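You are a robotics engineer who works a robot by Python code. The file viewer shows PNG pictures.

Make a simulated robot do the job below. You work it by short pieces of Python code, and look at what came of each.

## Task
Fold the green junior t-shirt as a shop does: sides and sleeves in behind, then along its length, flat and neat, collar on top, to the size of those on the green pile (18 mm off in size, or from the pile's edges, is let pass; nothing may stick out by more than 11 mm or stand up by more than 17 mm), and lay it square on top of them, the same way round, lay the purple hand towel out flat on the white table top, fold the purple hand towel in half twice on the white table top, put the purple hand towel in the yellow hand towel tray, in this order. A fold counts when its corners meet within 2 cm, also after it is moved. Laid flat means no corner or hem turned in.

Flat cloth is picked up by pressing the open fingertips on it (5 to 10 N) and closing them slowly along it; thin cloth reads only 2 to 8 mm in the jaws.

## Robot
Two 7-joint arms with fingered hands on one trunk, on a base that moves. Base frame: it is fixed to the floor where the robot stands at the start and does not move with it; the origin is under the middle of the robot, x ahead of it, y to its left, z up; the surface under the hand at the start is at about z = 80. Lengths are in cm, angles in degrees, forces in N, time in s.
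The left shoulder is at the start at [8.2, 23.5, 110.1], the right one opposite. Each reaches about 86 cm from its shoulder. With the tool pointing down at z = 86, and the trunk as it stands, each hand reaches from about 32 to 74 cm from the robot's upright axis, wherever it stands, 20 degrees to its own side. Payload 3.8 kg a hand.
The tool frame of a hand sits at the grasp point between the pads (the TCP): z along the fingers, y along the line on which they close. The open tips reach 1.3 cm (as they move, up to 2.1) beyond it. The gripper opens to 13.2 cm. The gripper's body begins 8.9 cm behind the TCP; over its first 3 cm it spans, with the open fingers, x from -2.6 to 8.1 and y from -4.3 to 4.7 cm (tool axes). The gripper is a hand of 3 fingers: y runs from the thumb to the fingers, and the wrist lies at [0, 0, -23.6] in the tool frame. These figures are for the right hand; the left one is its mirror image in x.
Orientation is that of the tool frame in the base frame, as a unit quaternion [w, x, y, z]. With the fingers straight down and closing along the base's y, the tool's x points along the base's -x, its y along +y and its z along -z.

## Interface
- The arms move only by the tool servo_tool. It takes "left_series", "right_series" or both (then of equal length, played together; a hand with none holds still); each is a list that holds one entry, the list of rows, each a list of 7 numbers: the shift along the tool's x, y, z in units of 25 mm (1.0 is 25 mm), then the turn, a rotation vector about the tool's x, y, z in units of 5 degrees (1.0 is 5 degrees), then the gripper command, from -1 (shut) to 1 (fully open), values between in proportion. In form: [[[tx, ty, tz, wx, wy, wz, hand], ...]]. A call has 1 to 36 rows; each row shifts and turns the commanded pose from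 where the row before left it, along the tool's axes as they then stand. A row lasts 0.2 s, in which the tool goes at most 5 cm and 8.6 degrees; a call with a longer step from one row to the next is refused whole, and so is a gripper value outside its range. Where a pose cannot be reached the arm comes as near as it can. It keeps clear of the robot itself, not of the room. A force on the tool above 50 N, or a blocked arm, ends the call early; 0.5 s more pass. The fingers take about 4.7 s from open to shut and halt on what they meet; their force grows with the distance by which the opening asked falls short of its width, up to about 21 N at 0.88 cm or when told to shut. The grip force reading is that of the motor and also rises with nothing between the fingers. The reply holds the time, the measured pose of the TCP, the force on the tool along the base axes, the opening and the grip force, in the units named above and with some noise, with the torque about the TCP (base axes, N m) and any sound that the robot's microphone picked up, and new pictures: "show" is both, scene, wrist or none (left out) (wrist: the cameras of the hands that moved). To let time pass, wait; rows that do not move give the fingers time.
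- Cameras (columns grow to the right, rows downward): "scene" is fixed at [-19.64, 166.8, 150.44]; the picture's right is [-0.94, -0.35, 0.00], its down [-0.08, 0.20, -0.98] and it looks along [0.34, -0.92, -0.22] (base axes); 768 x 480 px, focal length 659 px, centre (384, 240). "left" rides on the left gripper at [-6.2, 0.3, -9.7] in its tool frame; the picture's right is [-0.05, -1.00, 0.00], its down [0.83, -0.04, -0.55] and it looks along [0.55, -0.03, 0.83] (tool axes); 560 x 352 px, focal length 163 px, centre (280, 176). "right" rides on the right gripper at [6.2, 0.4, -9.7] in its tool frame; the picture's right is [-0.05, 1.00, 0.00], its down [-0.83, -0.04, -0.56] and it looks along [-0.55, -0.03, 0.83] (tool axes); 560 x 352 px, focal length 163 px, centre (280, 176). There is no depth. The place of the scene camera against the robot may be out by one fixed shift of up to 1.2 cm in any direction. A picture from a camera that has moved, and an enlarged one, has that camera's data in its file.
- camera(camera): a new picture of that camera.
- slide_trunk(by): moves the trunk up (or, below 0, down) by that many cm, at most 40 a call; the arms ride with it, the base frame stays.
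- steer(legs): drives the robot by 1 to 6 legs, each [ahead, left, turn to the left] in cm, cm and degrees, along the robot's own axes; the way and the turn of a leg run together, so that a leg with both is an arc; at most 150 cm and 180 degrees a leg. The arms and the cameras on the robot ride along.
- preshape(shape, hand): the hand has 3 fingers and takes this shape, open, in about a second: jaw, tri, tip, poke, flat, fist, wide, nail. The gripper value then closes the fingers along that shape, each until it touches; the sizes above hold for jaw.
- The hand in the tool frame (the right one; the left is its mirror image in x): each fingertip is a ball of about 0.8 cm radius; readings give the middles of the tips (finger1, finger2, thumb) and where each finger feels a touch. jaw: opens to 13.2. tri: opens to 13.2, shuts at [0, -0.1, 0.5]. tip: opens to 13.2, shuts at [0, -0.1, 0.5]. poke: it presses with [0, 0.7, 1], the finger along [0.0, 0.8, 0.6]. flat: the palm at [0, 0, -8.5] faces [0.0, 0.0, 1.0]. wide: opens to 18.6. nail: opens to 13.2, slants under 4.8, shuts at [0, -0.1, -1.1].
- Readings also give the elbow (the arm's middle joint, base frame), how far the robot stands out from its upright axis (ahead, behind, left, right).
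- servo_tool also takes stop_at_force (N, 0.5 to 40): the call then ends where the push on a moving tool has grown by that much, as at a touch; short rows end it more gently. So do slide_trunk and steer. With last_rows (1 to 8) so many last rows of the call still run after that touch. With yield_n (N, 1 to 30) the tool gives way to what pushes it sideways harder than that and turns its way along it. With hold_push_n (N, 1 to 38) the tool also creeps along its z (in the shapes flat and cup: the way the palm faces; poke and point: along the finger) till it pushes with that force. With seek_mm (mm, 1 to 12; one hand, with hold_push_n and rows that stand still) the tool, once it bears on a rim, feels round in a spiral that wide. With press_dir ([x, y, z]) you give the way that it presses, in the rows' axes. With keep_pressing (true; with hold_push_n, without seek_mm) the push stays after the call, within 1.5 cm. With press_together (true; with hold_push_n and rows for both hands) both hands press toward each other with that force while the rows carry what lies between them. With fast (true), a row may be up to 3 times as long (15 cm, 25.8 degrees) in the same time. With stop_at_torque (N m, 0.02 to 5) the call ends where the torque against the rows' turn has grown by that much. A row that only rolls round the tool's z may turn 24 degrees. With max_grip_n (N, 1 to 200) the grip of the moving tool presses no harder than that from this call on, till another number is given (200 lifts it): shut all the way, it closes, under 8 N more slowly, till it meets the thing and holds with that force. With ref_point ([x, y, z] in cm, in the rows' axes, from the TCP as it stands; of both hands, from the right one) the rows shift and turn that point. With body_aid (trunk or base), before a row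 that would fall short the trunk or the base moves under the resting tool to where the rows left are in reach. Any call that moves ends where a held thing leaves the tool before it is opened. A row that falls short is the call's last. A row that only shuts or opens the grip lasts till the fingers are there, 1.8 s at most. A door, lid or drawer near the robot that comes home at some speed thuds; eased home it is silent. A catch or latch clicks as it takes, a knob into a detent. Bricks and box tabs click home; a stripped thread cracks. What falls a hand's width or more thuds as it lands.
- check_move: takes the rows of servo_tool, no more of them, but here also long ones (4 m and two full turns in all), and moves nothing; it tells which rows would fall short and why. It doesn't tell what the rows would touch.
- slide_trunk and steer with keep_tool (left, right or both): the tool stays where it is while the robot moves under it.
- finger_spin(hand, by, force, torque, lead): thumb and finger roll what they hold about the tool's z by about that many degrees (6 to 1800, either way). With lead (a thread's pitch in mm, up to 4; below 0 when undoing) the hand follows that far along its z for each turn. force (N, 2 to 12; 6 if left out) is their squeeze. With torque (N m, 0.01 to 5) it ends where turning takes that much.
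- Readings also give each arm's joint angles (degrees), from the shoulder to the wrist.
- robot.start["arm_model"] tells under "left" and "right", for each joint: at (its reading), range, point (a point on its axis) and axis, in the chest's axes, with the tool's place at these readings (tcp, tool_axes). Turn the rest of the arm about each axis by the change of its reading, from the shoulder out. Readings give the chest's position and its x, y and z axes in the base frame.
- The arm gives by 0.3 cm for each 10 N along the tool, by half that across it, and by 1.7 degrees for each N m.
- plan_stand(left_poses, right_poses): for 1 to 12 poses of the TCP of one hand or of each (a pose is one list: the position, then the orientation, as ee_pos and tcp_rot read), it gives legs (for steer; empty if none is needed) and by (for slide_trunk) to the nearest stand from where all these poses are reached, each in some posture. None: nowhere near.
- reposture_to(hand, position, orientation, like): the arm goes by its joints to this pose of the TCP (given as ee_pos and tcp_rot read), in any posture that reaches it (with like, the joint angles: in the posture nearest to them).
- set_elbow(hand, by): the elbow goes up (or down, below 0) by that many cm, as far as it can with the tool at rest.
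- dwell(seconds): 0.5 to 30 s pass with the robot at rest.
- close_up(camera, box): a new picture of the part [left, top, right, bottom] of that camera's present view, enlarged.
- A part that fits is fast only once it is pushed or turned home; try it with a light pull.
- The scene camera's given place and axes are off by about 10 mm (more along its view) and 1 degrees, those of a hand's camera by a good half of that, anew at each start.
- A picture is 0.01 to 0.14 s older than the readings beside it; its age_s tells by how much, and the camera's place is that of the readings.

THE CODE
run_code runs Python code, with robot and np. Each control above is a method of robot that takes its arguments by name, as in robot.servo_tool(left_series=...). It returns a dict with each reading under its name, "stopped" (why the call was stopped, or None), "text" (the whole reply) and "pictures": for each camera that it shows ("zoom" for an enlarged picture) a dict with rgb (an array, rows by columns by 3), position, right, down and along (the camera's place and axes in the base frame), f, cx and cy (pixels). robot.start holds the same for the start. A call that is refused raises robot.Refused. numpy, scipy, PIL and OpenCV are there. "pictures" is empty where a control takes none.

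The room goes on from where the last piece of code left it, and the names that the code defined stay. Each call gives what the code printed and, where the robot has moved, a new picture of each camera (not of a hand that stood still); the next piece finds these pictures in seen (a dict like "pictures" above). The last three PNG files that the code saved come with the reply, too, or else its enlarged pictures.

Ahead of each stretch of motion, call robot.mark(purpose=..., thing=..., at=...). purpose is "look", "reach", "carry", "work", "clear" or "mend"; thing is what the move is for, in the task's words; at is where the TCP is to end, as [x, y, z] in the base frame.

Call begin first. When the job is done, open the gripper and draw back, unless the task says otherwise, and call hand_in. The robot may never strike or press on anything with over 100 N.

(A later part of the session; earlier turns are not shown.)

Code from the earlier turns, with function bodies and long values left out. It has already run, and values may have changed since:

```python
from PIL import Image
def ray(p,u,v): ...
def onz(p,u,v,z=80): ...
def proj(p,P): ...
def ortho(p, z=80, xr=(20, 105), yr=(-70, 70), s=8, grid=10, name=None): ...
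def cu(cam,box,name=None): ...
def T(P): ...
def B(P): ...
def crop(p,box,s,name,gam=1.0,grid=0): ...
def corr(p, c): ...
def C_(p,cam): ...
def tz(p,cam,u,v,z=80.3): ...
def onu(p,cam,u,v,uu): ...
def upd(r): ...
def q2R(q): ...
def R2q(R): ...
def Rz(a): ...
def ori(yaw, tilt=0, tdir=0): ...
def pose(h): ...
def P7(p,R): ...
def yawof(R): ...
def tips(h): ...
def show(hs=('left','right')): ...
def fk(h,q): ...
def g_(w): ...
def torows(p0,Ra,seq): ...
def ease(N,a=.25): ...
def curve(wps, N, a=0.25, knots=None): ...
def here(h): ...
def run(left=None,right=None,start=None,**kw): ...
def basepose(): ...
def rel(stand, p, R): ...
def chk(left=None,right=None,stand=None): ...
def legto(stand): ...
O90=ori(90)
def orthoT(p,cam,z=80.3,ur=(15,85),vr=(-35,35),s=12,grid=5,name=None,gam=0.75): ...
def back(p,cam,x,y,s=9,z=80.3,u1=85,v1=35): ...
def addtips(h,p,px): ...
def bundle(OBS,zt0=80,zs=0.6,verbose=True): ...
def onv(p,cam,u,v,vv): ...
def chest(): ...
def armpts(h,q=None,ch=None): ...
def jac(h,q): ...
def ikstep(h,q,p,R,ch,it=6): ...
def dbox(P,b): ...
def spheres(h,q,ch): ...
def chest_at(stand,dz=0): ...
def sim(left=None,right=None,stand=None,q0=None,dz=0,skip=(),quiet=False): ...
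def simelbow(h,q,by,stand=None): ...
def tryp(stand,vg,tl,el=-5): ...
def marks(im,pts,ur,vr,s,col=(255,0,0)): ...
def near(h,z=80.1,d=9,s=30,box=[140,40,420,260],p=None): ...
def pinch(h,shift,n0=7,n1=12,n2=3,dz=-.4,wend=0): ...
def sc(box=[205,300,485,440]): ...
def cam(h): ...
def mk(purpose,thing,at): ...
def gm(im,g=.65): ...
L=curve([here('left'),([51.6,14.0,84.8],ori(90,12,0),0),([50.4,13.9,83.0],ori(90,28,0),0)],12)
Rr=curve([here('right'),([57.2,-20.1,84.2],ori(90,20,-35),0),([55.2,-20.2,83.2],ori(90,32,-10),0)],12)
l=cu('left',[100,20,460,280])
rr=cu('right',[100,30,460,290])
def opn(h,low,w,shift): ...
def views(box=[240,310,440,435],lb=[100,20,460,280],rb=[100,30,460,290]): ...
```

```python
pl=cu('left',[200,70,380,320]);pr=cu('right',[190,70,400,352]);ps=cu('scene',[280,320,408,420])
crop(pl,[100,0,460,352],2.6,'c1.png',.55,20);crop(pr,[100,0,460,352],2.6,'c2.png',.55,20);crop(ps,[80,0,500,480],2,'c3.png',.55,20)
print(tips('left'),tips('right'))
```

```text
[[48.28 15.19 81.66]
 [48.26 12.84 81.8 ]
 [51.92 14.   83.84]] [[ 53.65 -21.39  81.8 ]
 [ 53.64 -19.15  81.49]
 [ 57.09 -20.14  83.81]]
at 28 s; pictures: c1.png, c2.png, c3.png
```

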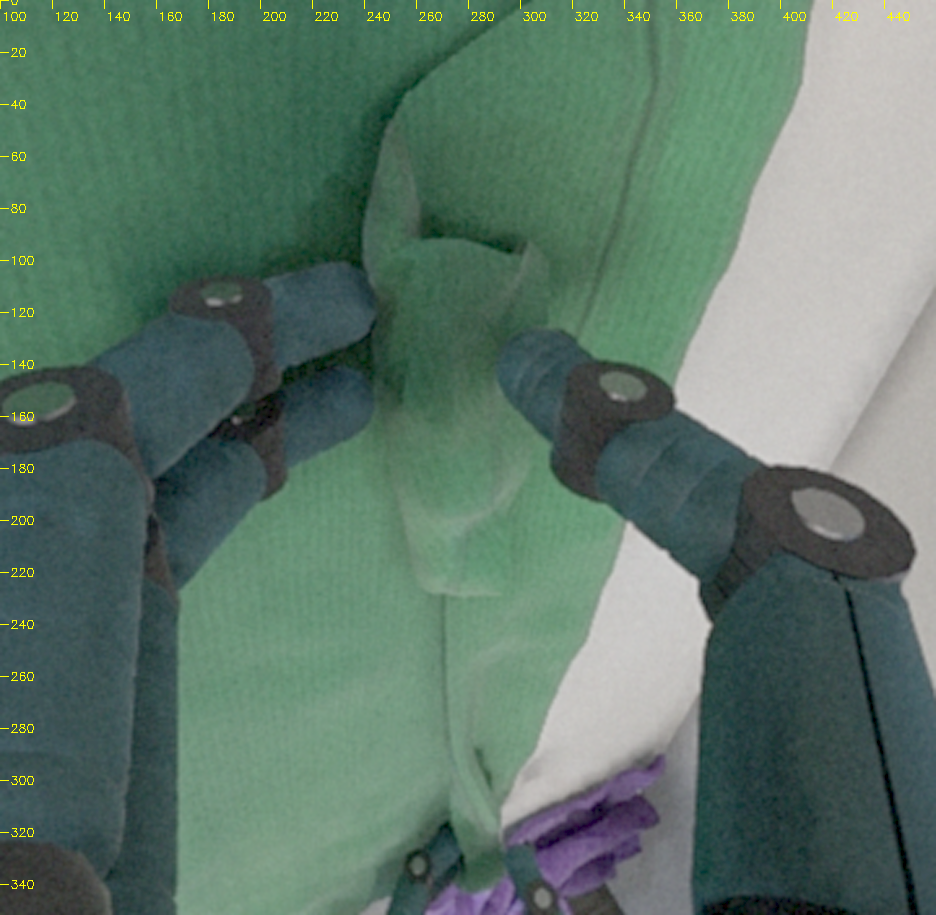

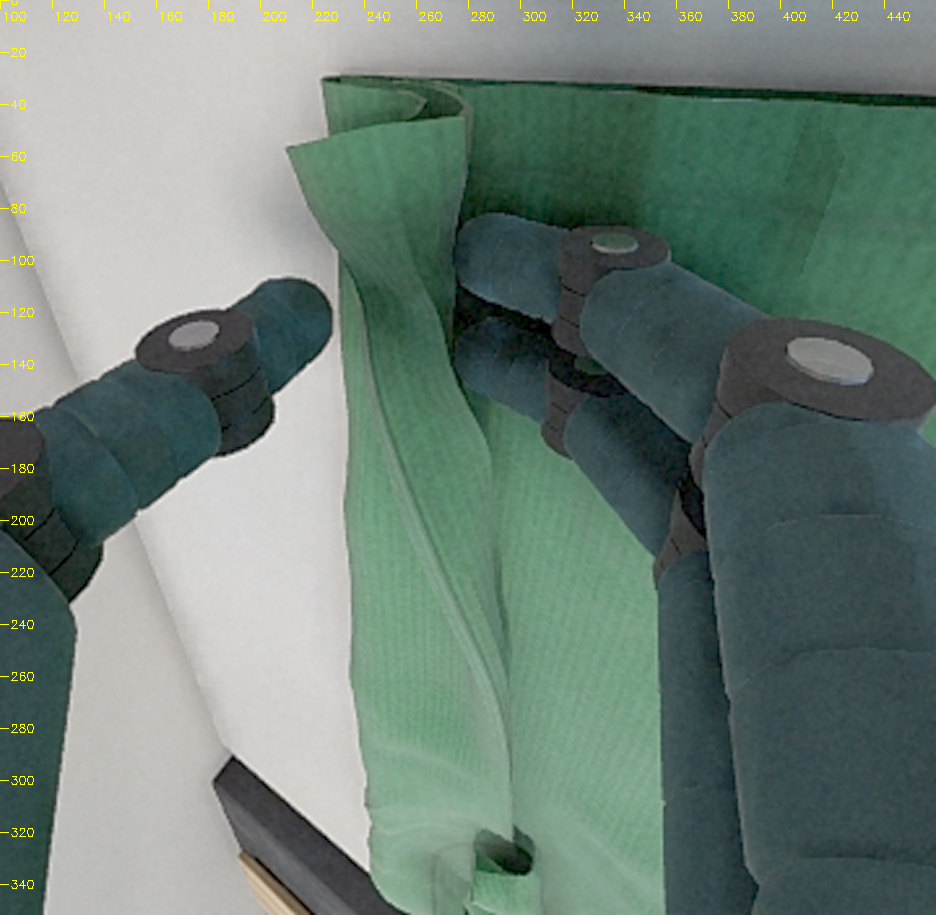

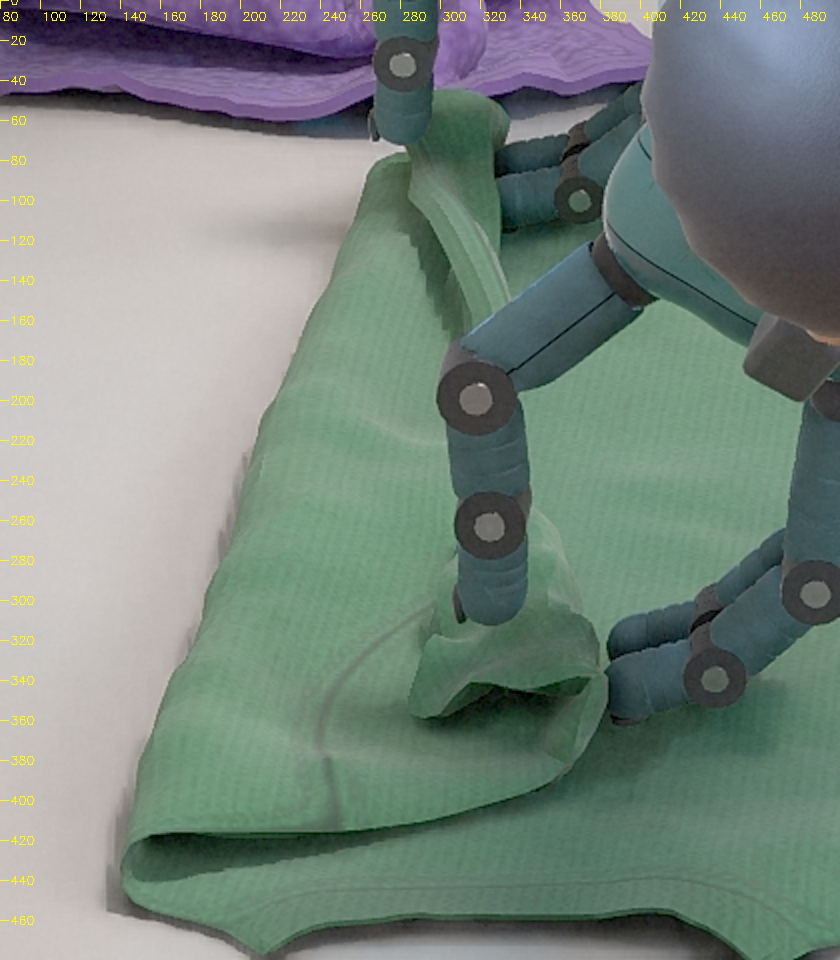

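```python
def bythumb(t,R,w): return (np.array(t,float)-R@[0,-(w/2+.85),.4],R,w)
def byfing(t,R,w): return (np.array(t,float)-R@[0,(w/2+.8),.52],R,w)
mk('work','green junior t-shirt, brush the far flap flat',[42,13,82.3])
Or=ori(90,12,-90)
L=curve([here('left'),bythumb([54.6,13.3,84.4],ori(90,14,0),4.4),bythumb([56,13,82.0],O90,6)],10)
L+=curve([L[-1],bythumb([51,13,81.9],O90,6),bythumb([45.5,13,81.7],O90,6)],14)
Rr=curve([here('right'),bythumb([58.6,-20.4,83.8],ori(90,18,-35),3.8),bythumb([59,-20.6,82.1],Or,5)],10)
Rr+=curve([Rr[-1],bythumb([55,-20.6,82.0],Or,5),bythumb([51,-20.6,81.8],Or,5)],14)
sim(left=L,right=Rr)
```

```text
left ikerr 0.0 q [ 87.  71. -65. 136. -97.  87.  97.] elb [ 42.11  42.86 107.6 ] {} 
    qmin [  87.   69.  -69.  114. -127.   86.   78.] qmax [ 91.  73. -65. 141. -94.  90. 102.]
right ikerr 0.0 q [  94.   49.  -65.  105. -105.  103.   62.] elb [ 31.39 -40.69 104.52] {'shelf': (2.2, 10, 'fore'), 'bracket': (5.0, 9, 'fore'), 'tray': (4.7, 10, 'fore')} 
    qmin [  80.   40.  -65.   83. -136.   90.   48.] qmax [  96.   51.  -54.  115. -105.  104.   62.]
  arm-arm (21.0, 9, 'fore', 'fore')
at 28 s; pictures: none, as the robot has not moved
```

```python
r=run(left=L,right=Rr);show();views()
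```

```text
left err [-0.02 -0.03 -0.01] ang 0.1
right err [-0.02 -0.08  0.03] ang 0.2
t 32.9 stopped None base [2.49 3.21] -12.0 chest [  6.15   2.35 109.48]
left [41.63 12.97 82.09] yaw 90.1 z [ 0.  0. -1.] w 5.98 gf 0.0 F [ 0.6  -0.11  0.4 ] 
   J [89.3, 71.8, -67.6, 135.8, -96.7, 85.7, 97.0] elb [ 42.24  42.73 108.29] tips [[-1.23, 3.76, 0.57], [1.21, 3.82, 0.45], [0.03, -4.0, 0.38]]
right [ 47.63 -20.59  82.22] yaw 89.9 z [ 0.   -0.21 -0.98] w 4.9 gf 0.0 F [-0.38 -0.18 -0.4 ] 
   J [96.8, 50.5, -69.1, 104.8, -102.3, 99.9, 62.8] elb [ 31.55 -40.86 106.08] tips [[1.19, 3.26, 0.54], [-1.19, 3.24, 0.65], [-0.03, -3.38, 0.44]]
at 33 s; pictures: scene, right, left, c1.png, c2.png
```

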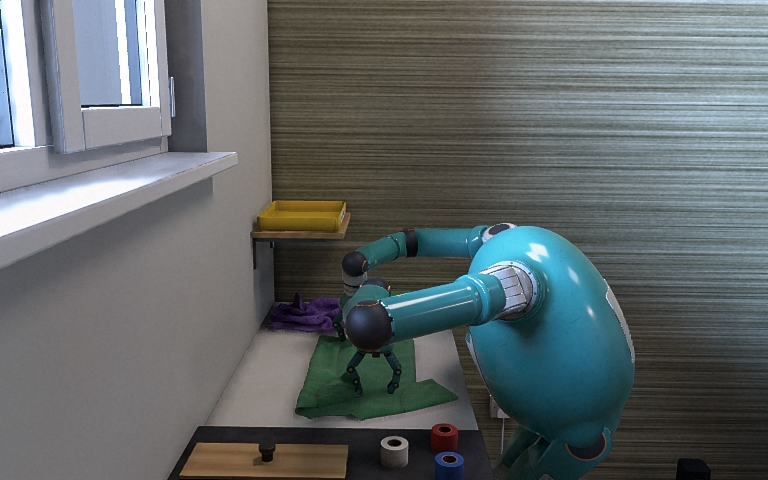

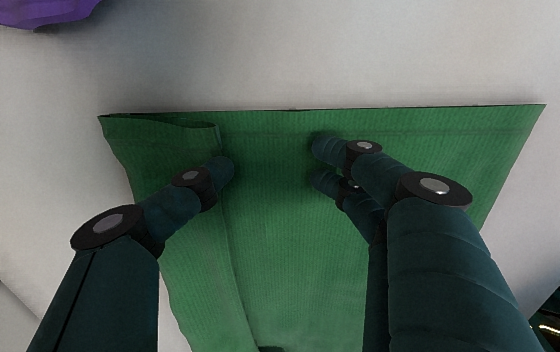

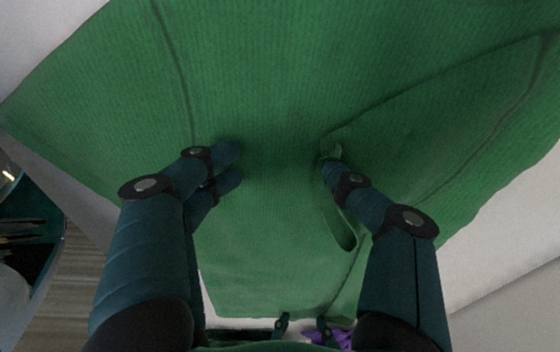

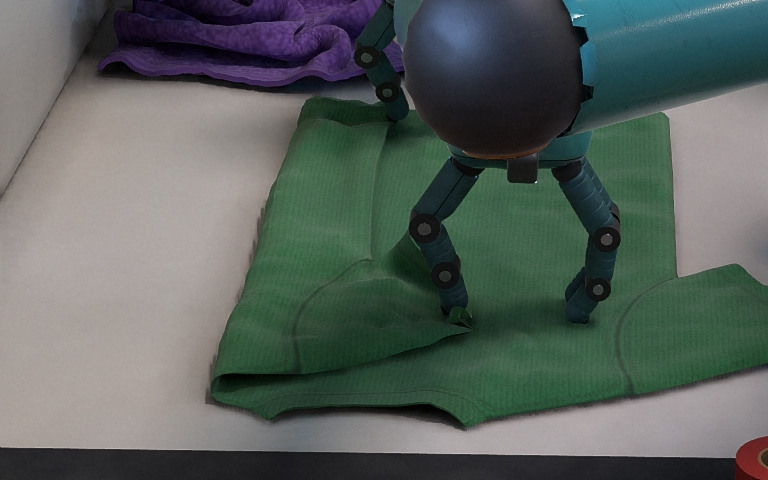

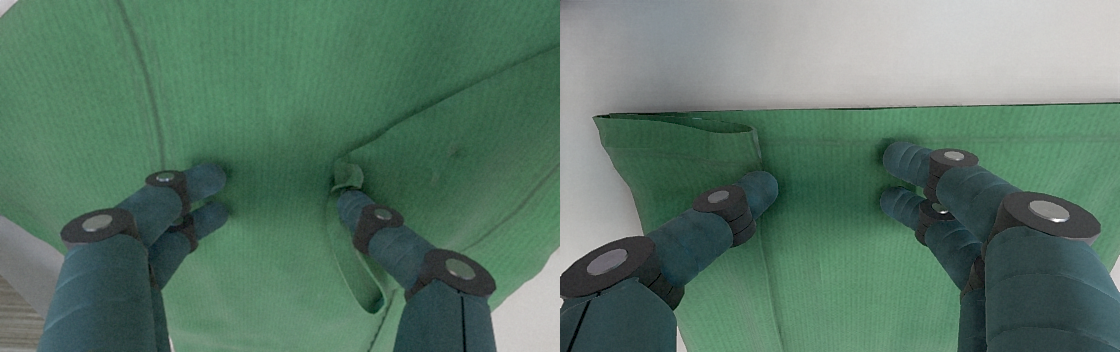

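```python
pl=cu('left',[280,110,400,270]);ps=cu('scene',[280,350,408,430])
crop(pl,[100,0,460,352],2.6,'c1.png',.55,20);crop(ps,[80,0,650,480],2,'c2.png',.55,20)
Image.fromarray(np.hstack([orthoT(sc(),'scene',z=80.3,s=9),orthoT(cam('left'),'left',z=80.4,s=9)])).save('c3.png')
```

```text
at 35 s; pictures: c1.png, c2.png, c3.png
```

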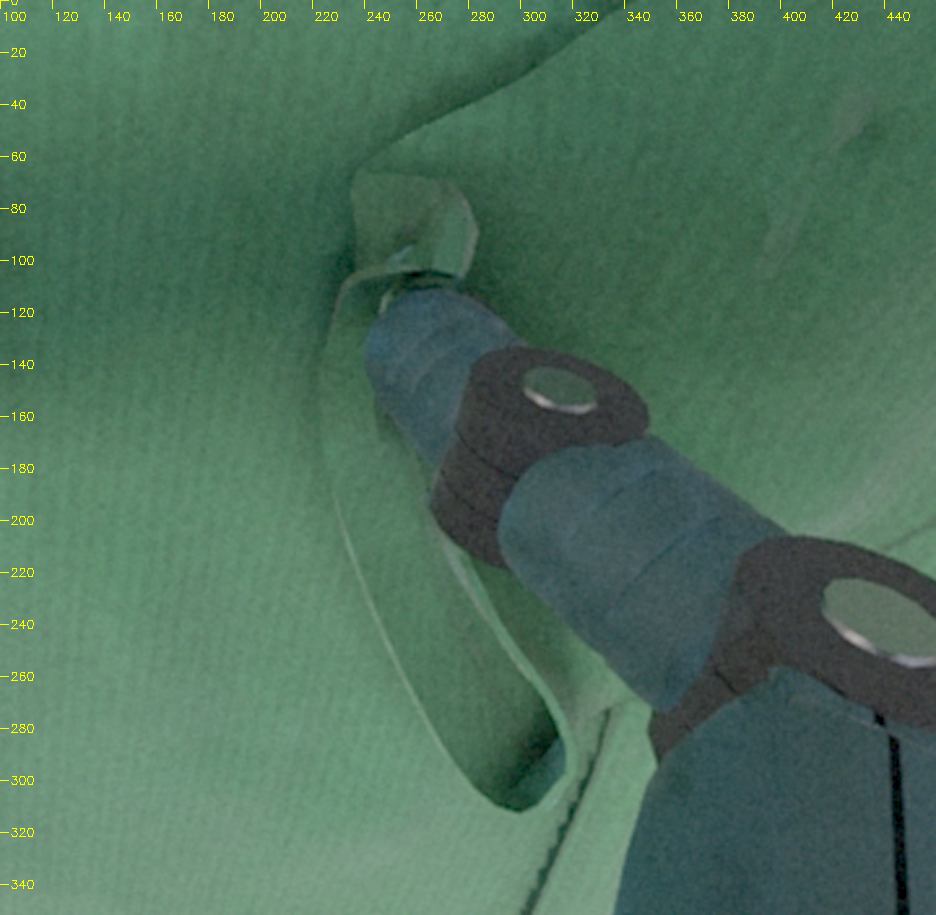

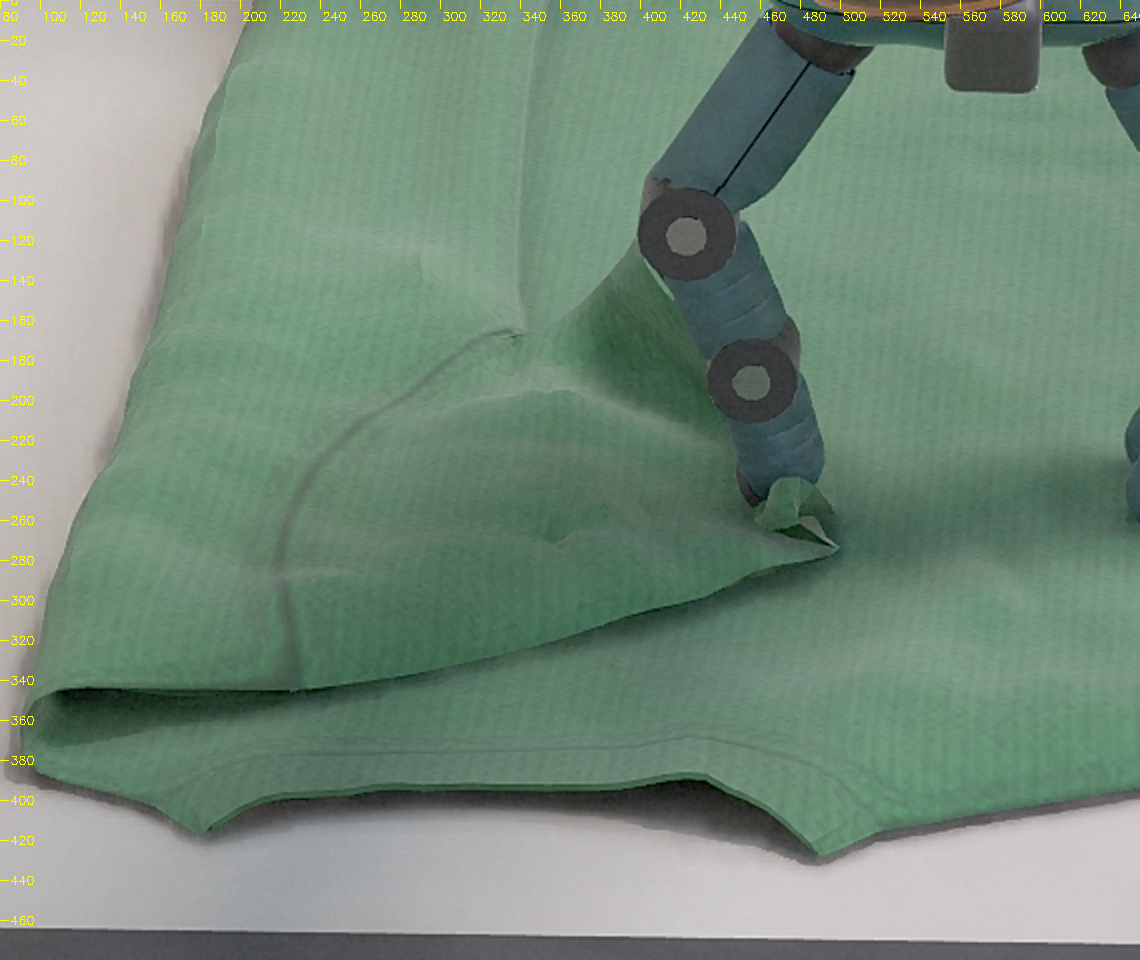

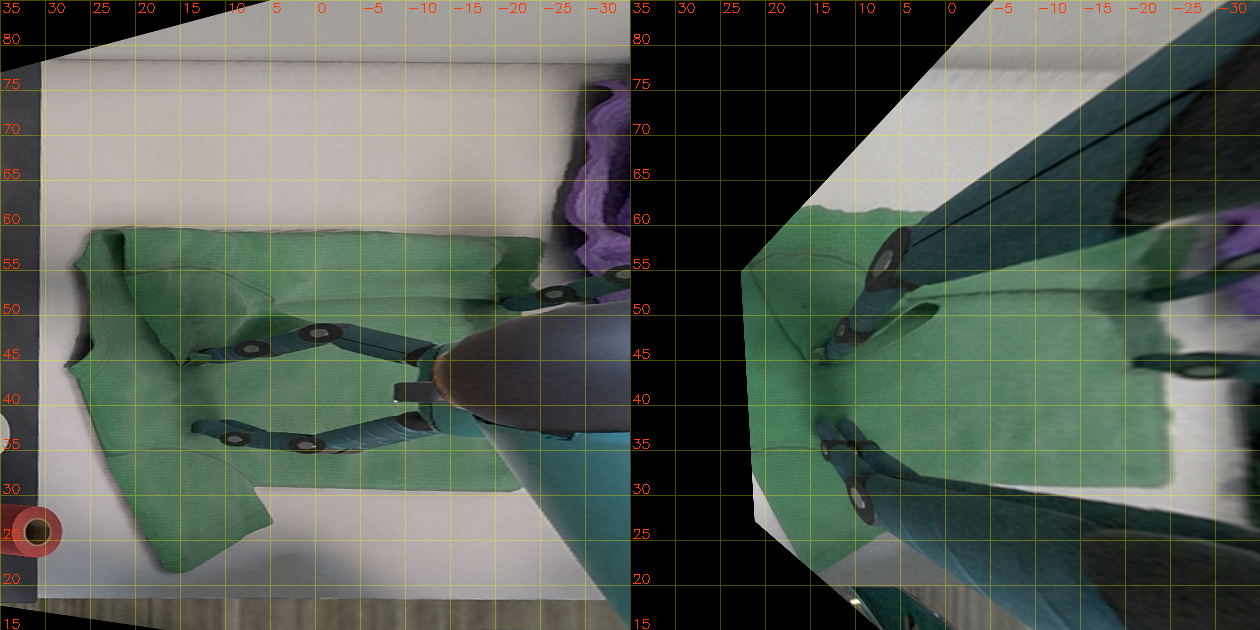

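```python
L=curve([here('left'),bythumb([43.5,13.3,82.0],O90,6),bythumb([41.2,13.6,82.3],O90,5.5),([37.5,14,86],O90,4.5)],14,knots=[0,1,2,3])
Rr=curve([here('right'),([46,-20.6,84],Or,4.5),([41,-20.6,86],O90,3.5)],14)
sim(left=L,right=Rr)
r=run(left=L,right=Rr);show();views(lb=[160,60,560,320],rb=[0,0,460,300])
```

```text
left ikerr 0.4 q [ 87.  73. -56. 144. -90.  93. 104.] elb [ 41.63  43.61 108.32] {} 
    qmin [ 86.  72. -67. 136. -97.  86.  97.] qmax [ 89.  73. -56. 144. -90.  93. 104.]
right ikerr 0.0 q [ 92.  64. -60. 122. -92.  94.  66.] elb [ 26.32 -46.56 107.51] {'shelf': (5.0, 2, 'fore')} 
    qmin [  92.   51.  -69.  105. -102.   94.   63.] qmax [ 98.  64. -60. 122. -92. 102.  66.]
  arm-arm (21.5, 0, 'fore', 'fore')
left err [ 0.04 -0.08 -0.02] ang 0.2
right err [0.11 0.04 0.07] ang 0.2
t 37.6 stopped None base [2.49 3.21] -12.0 chest [  6.22   2.35 109.34]
left [37.54 13.92 85.98] yaw 90.2 z [-0. -0. -1.] w 4.51 gf 0.0 F [ 0.03 -0.22  0.  ] 
   J [66.9, 57.3, -30.8, 143.8, -93.9, 115.1, 103.1] elb [40.66 40.98 97.09] tips [[-1.2, 3.1, 0.48], [1.26, 3.03, 0.52], [0.02, -3.04, 0.45]]
right [ 41.11 -20.56  86.07] yaw 90.0 z [-0. -0. -1.] w 3.55 gf 0.1 F [-0.1  -0.28 -0.3 ] 
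   J [94.0, 64.2, -61.7, 121.8, -91.3, 93.3, 66.5] elb [ 26.47 -46.55 108.21] tips [[1.21, 2.48, 0.5], [-1.23, 2.59, 0.44], [0.07, -2.62, 0.34]]
at 38 s; pictures: scene, right, left, c1.png, c2.png
```

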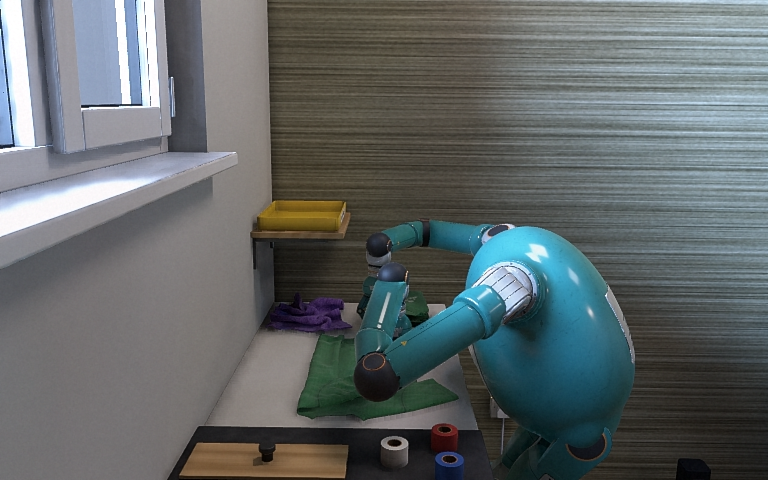

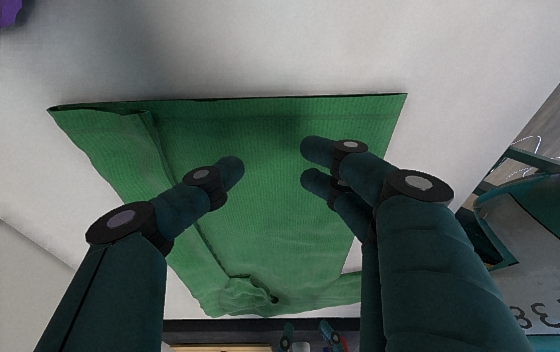

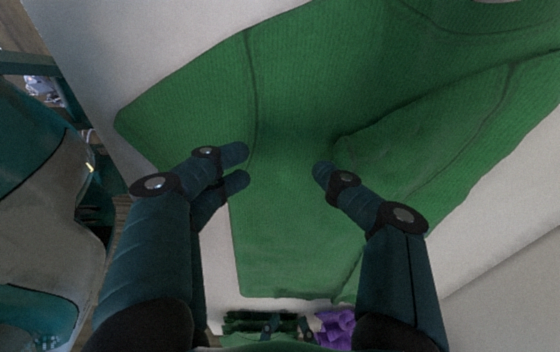

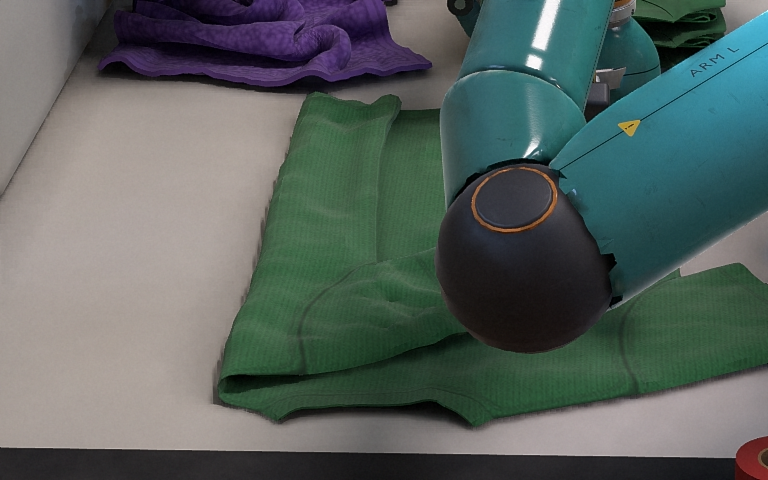

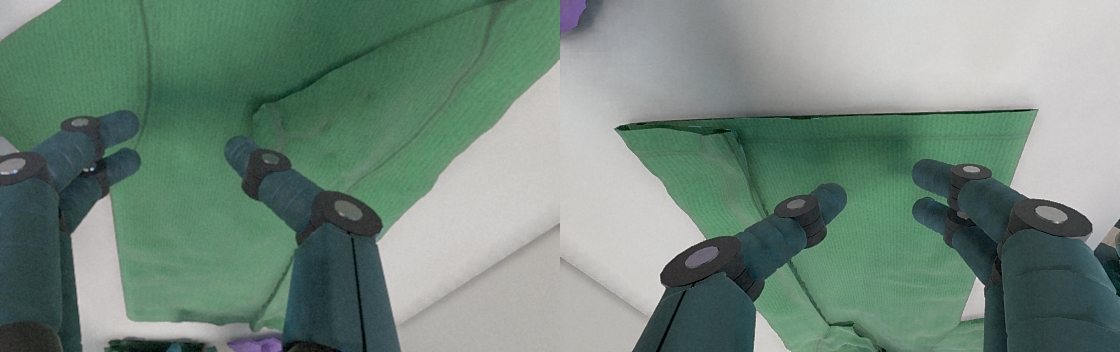

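```python
S2=(-13,-3.5,1)
mk('reach','green junior t-shirt, near sleeve and near hem corner',[24.8,14.3,81.3])
r=upd(robot.steer(legs=[legto(S2)]));print(r['stopped']);show()
P2=sc()
Image.fromarray(orthoT(P2,'scene',z=80.2,s=14,ur=(15,65),vr=(-30,32))).save('c1.png')
Image.fromarray(np.hstack([orthoT(cam('left'),'left',z=80.2,s=11,ur=(15,65),vr=(-28,30)),orthoT(cam('right'),'right',z=80.2,s=11,ur=(15,65),vr=(-28,30))])).save('c2.png')
cu('scene',[270,320,470,445],'c3.png')
```

```text
None
t 39.0 stopped None base [-11.56  -5.48] 1.3 chest [ -8.74  -5.65 109.35]
left [19.15 12.87 86.07] yaw 103.5 z [ 0.  0. -1.] w 4.51 gf 0.1 F [-0.44 -0.05  0.  ] 
   J [67.0, 57.3, -30.9, 143.9, -94.0, 115.1, 103.1] elb [16.29 40.04 97.1 ] tips [[-1.2, 3.1, 0.48], [1.26, 3.03, 0.52], [0.02, -3.04, 0.45]]
right [ 30.57 -19.9   86.14] yaw 103.2 z [ 0. -0. -1.] w 3.55 gf 0.0 F [-0.45 -0.37  0.1 ] 
   J [94.0, 64.2, -61.7, 121.8, -91.4, 93.3, 66.5] elb [ 22.55 -48.31 108.21] tips [[1.21, 2.48, 0.5], [-1.23, 2.59, 0.44], [0.07, -2.62, 0.34]]
at 39 s; pictures: scene, right, left, c1.png, c2.png, c3.png
```

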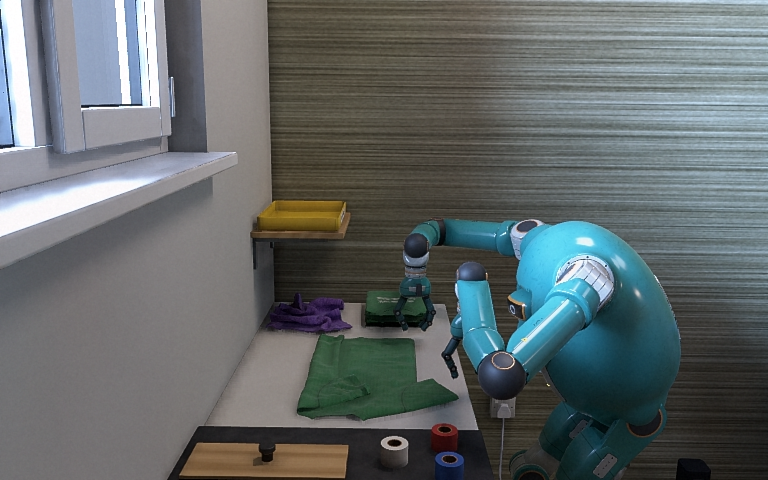

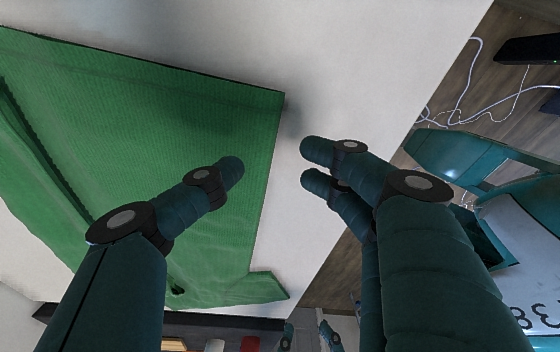

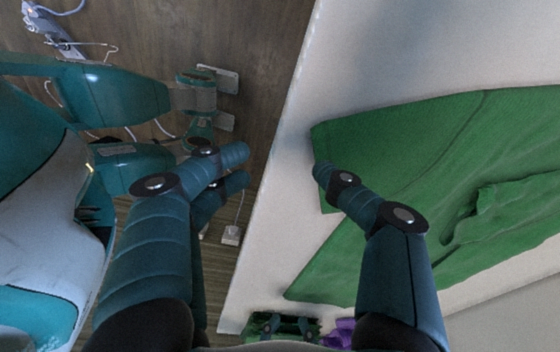

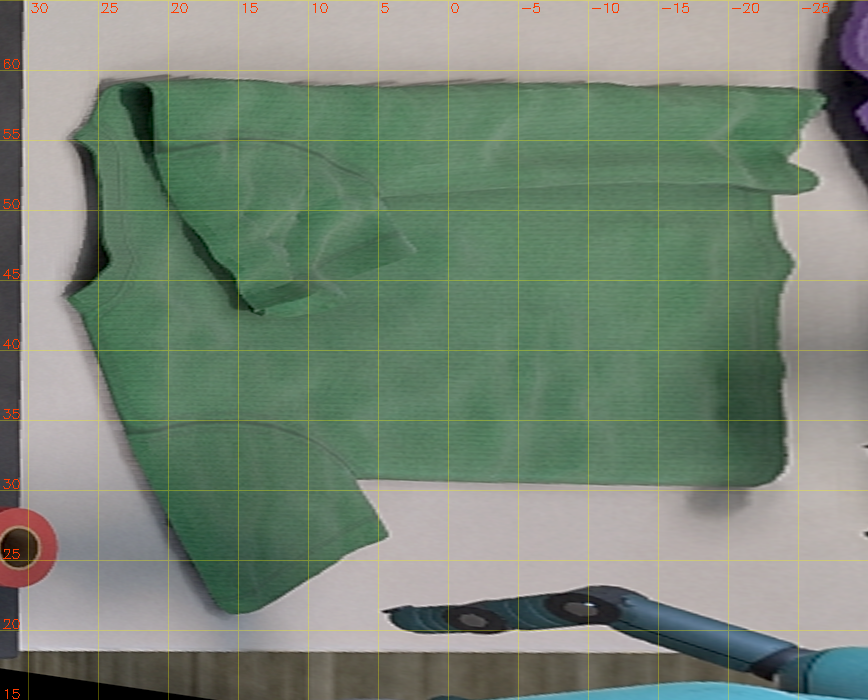

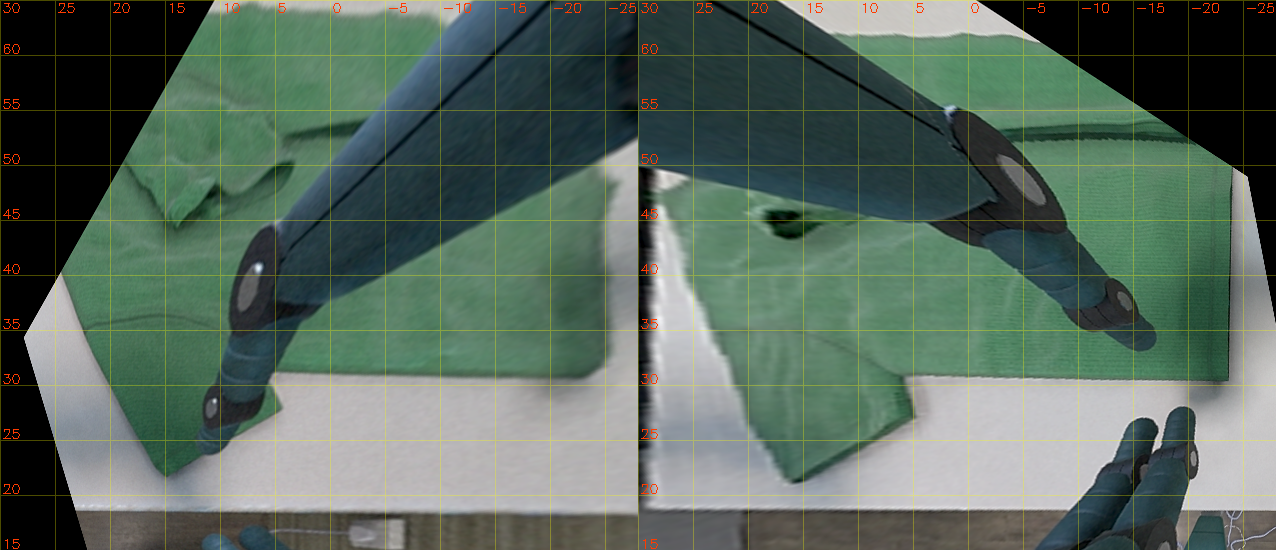

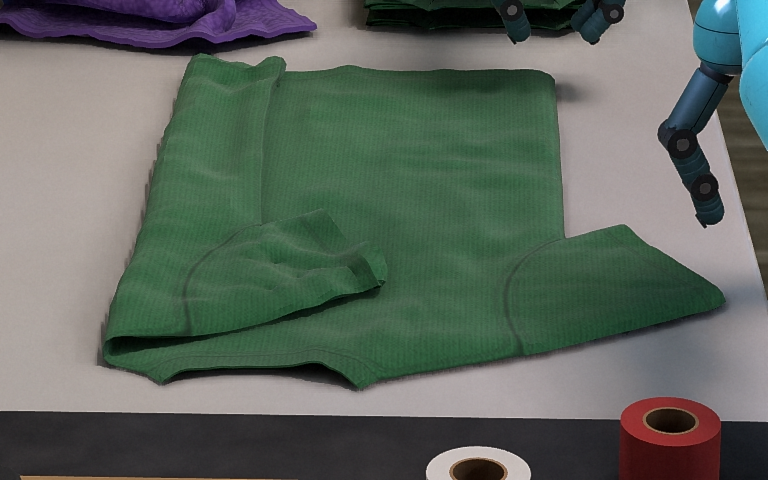

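```python
L=curve([here('left'),([24,14,83.5],ori(93),3.4),([25.2,14.2,82.1],O90,3.2)],8)
Rr=curve([here('right'),([32.5,-21.2,83.5],ori(93),3.1),([32.9,-21.4,82.1],O90,3.0)],8)
sim(left=L,right=Rr)
r=run(left=L,right=Rr);show()
Image.fromarray(np.hstack([near('left'),near('right')])).save('c1.png')
```

```text
left ikerr 0.0 q [  71.   65.  -44.  132. -100.  101.   76.] elb [ 15.34  42.01 100.76] {} 
    qmin [  71.   65.  -44.  132. -100.  101.   76.] qmax [ 74.  66. -40. 144. -92. 105. 102.]
right ikerr 0.0 q [ 90.  64. -64. 117. -96.  90.  74.] elb [ 21.64 -49.1  106.28] {} 
    qmin [ 90.  64. -64. 117. -96.  90.  67.] qmax [ 94.  65. -62. 122. -91.  93.  74.]
  arm-arm (27.0, 0, 'fore', 'fore')
left err [ 0.26  0.14 -0.16] ang 0.2
right err [ 0.19  0.09 -0.16] ang 0.5
t 40.8 stopped None base [-11.56  -5.48] 1.3 chest [ -8.42  -5.46 109.35]
left [25.46 14.34 81.94] yaw 89.8 z [ 0.  0. -1.] w 3.36 gf 0.2 F [-0.03 -0.09  0.  ] 
   J [70.6, 64.9, -43.7, 131.8, -100.7, 100.8, 76.0] elb [ 15.67  42.11 100.61] tips [[-1.28, 2.43, 0.43], [1.18, 2.39, 0.49], [0.06, -2.58, 0.37]]
right [ 33.09 -21.31  81.94] yaw 89.9 z [-0.01 -0.   -1.  ] w 2.94 gf 0.0 F [ 0.32  0.31 -0.2 ] 
   J [89.7, 64.0, -63.8, 116.6, -96.1, 89.8, 73.7] elb [ 22.   -48.86 106.21] tips [[1.2, 2.35, 0.44], [-1.21, 2.33, 0.64], [0.0, -2.43, 0.41]]
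at 41 s; pictures: scene, right, left, c1.png
```

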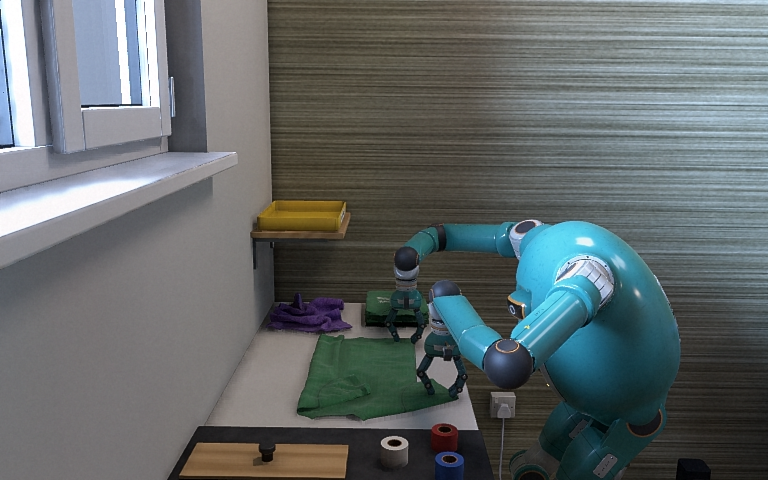

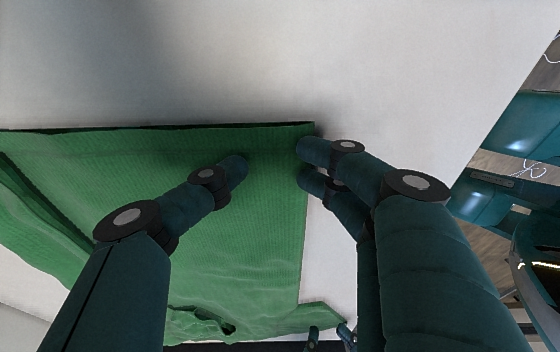

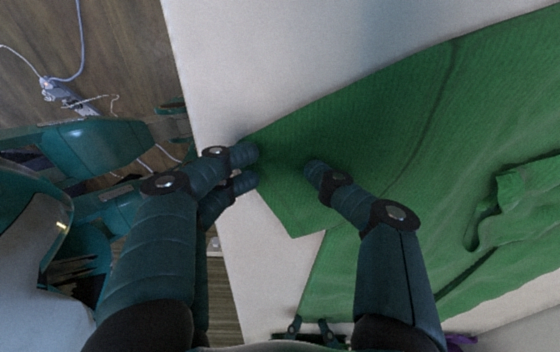

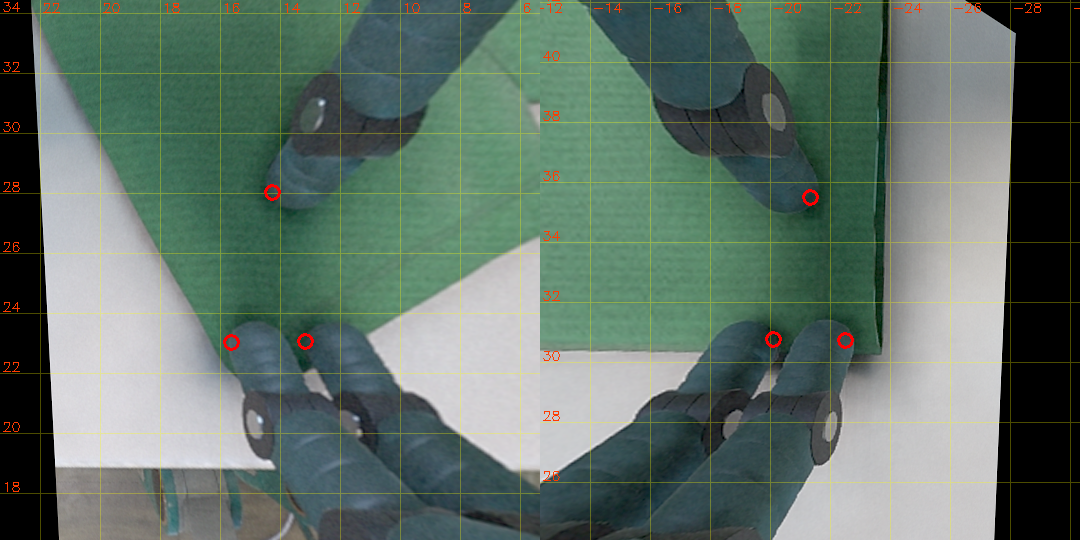

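```python
r=run(left=pinch('left',[2.0,0,0],n0=5,dz=-.3),right=pinch('right',[1.8,0,0],n0=5,dz=-.3),hold_push_n=7,max_grip_n=12)
show();views(box=[330,315,490,425],lb=[180,90,400,230],rb=[170,70,390,210])
Image.fromarray(orthoT(sc(),'scene',z=80.2,s=14,ur=(15,65),vr=(-30,32))).save('c3.png')
```

```text
left err [-0.02 -0.05 -0.49] ang 0.1
right err [-0.04  0.08 -0.39] ang 0.2
t 45.2 stopped None base [-11.55  -5.48] 1.3 chest [ -8.52  -5.5  109.35]
left [27.44 14.29 81.15] yaw 89.8 z [ 0. -0. -1.] w 0.69 gf 12.5 F [-1.47  0.64  7.5 ] 
   J [71.0, 63.5, -44.6, 127.3, -102.3, 100.1, 72.7] elb [ 16.1   41.59 100.11] tips [[-1.22, 0.67, 0.31], [1.23, 0.69, 0.23], [-0.07, -0.73, 0.03]]
right [ 34.85 -21.23  81.25] yaw 89.9 z [-0.   -0.01 -1.  ] w 0.7 gf 11.6 F [-1.66 -0.46  6.1 ] 
   J [89.6, 62.4, -64.2, 112.3, -97.0, 89.3, 70.8] elb [ 22.47 -48.2  105.69] tips [[1.21, 0.93, 0.25], [-1.17, 0.82, 0.29], [-0.04, -0.63, 0.16]]
at 45 s; pictures: scene, right, left, c1.png, c2.png, c3.png
```

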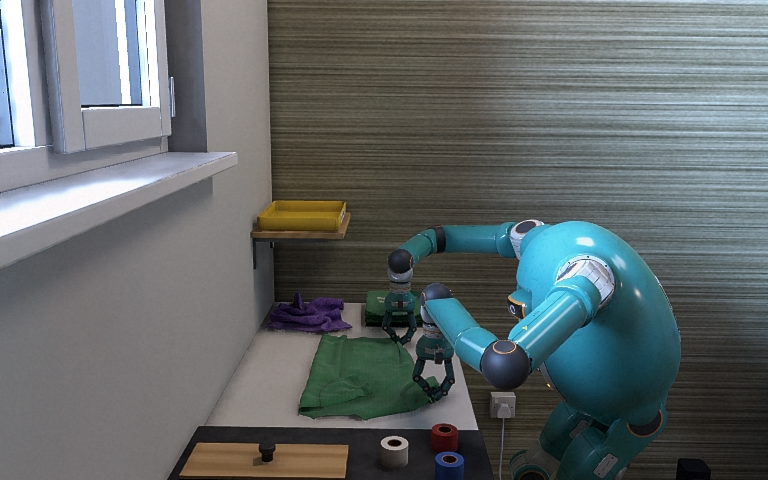

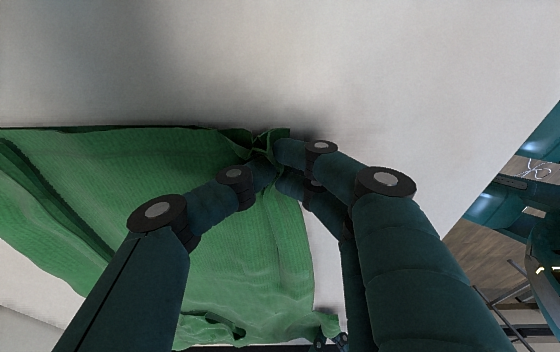

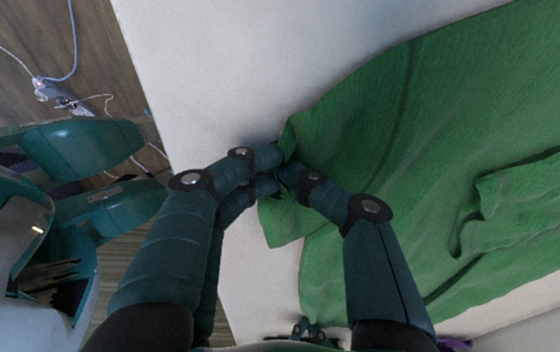

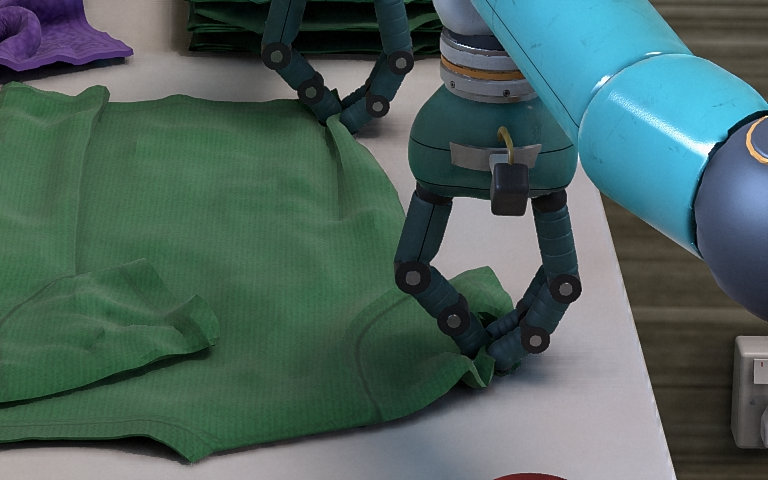

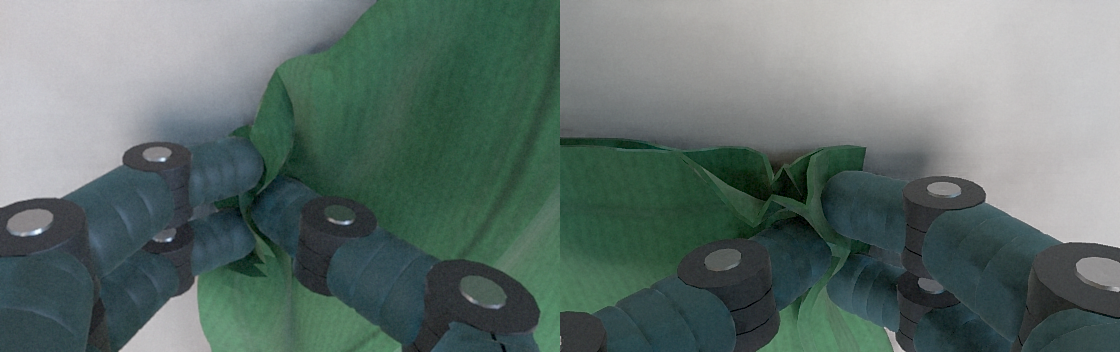

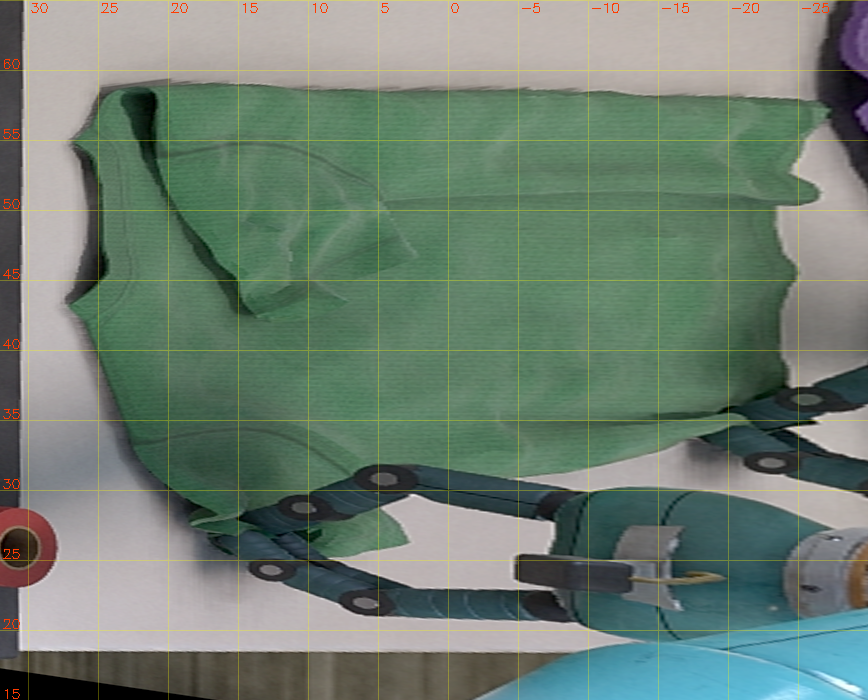

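```python
def pressed(h,d=.33): p,R=pose(h);return (p-[0,0,d],R,0)
st={'left':pressed('left'),'right':pressed('right')}
L=curve([st['left'],([29,14.2,85.8],O90,0),([33,14.1,89.4],O90,0),([38.7,14,90.8],ori(90,5,180),0),([44.3,13.9,89.3],ori(90,12,180),0),([47.8,13.8,86.4],ori(90,18,180),0),([49.2,13.8,83.9],ori(90,22,180),0)],26,knots=[0,1,2,3,4,5,5.7])
Rr=curve([st['right'],([35.2,-21.3,82.9],O90,0),([36.3,-21.3,83.9],O90,0),([37.9,-21.3,84.3],ori(90,5,180),0),([39.4,-21.4,84.0],ori(90,12,180),0),([40.4,-21.4,83.3],ori(90,17,180),0),([40.8,-21.4,82.6],ori(90,20,180),0)],26,knots=[0,1,2,3,4,5,5.7])
sim(left=L,right=Rr)
```

```text
left ikerr 0.4 q [111.  26. -84.  16. -76. 106.  13.] elb [ 27.92  17.34 108.21] {} 
    qmin [  71.   24.  -84.   11. -103.  100.   10.] qmax [111.  65. -42. 127. -76. 107.  73.]
right ikerr 0.0 q [ 97.  49. -65.  74. -83. 103.  48.] elb [ 26.35 -41.04 105.61] {'shelf': (3.0, 22, 'fore'), 'tray': (5.6, 22, 'fore')} 
    qmin [ 89.  49. -65.  74. -97.  89.  48.] qmax [ 97.  63. -63. 112. -83. 103.  71.]
  arm-arm (27.6, 12, 'wrist', 'fore')
at 45 s; pictures: none, as the robot has not moved
```

```python
L=curve([st['left'],([29,14.2,85.8],O90,0),([33,14.1,89.4],O90,0),([38.7,14,90.8],ori(90,3,180),0),([44.3,13.9,89.3],ori(90,7,180),0),([47.8,13.8,86.4],ori(90,10,180),0),([49.2,13.8,83.9],ori(90,12,180),0)],26,knots=[0,1,2,3,4,5,5.7])
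mk('work','green junior t-shirt, fold near side and sleeve in',[49.2,13.8,83.9])
r=run(left=L,right=Rr,start=st);show();views(box=[270,315,450,430])
Image.fromarray(orthoT(sc(),'scene',z=80.6,s=14,ur=(25,65),vr=(-30,32))).save('c3.png')
```

```text
left err [ 0.07  0.08 -0.07] ang 0.3
right err [0.   0.03 0.06] ang 0.3
t 50.9 stopped None base [-11.56  -5.48] 1.3 chest [ -8.42  -5.45 109.35]
left [49.27 13.88 83.83] yaw 90.0 z [-0.21 -0.   -0.98] w 0.59 gf 12.1 F [-0.14 -0.38  0.1 ] 
   J [102.3, 39.9, -64.2, 49.5, -92.1, 101.3, 30.4] elb [ 26.88  26.2  106.88] tips [[-1.22, 0.67, 0.31], [1.23, 0.69, 0.23], [0.02, -0.7, 0.26]]
right [ 40.8  -21.37  82.66] yaw 89.9 z [-0.34  0.   -0.94] w 0.22 gf 12.0 F [-0.08  0.67  0.4 ] 
   J [96.3, 49.2, -65.0, 74.7, -82.8, 102.7, 48.7] elb [ 26.38 -41.21 105.62] tips [[1.23, 0.76, 0.44], [-1.24, 0.73, 0.47], [0.02, -0.66, 0.18]]
at 51 s; pictures: scene, right, left, c1.png, c2.png, c3.png
```

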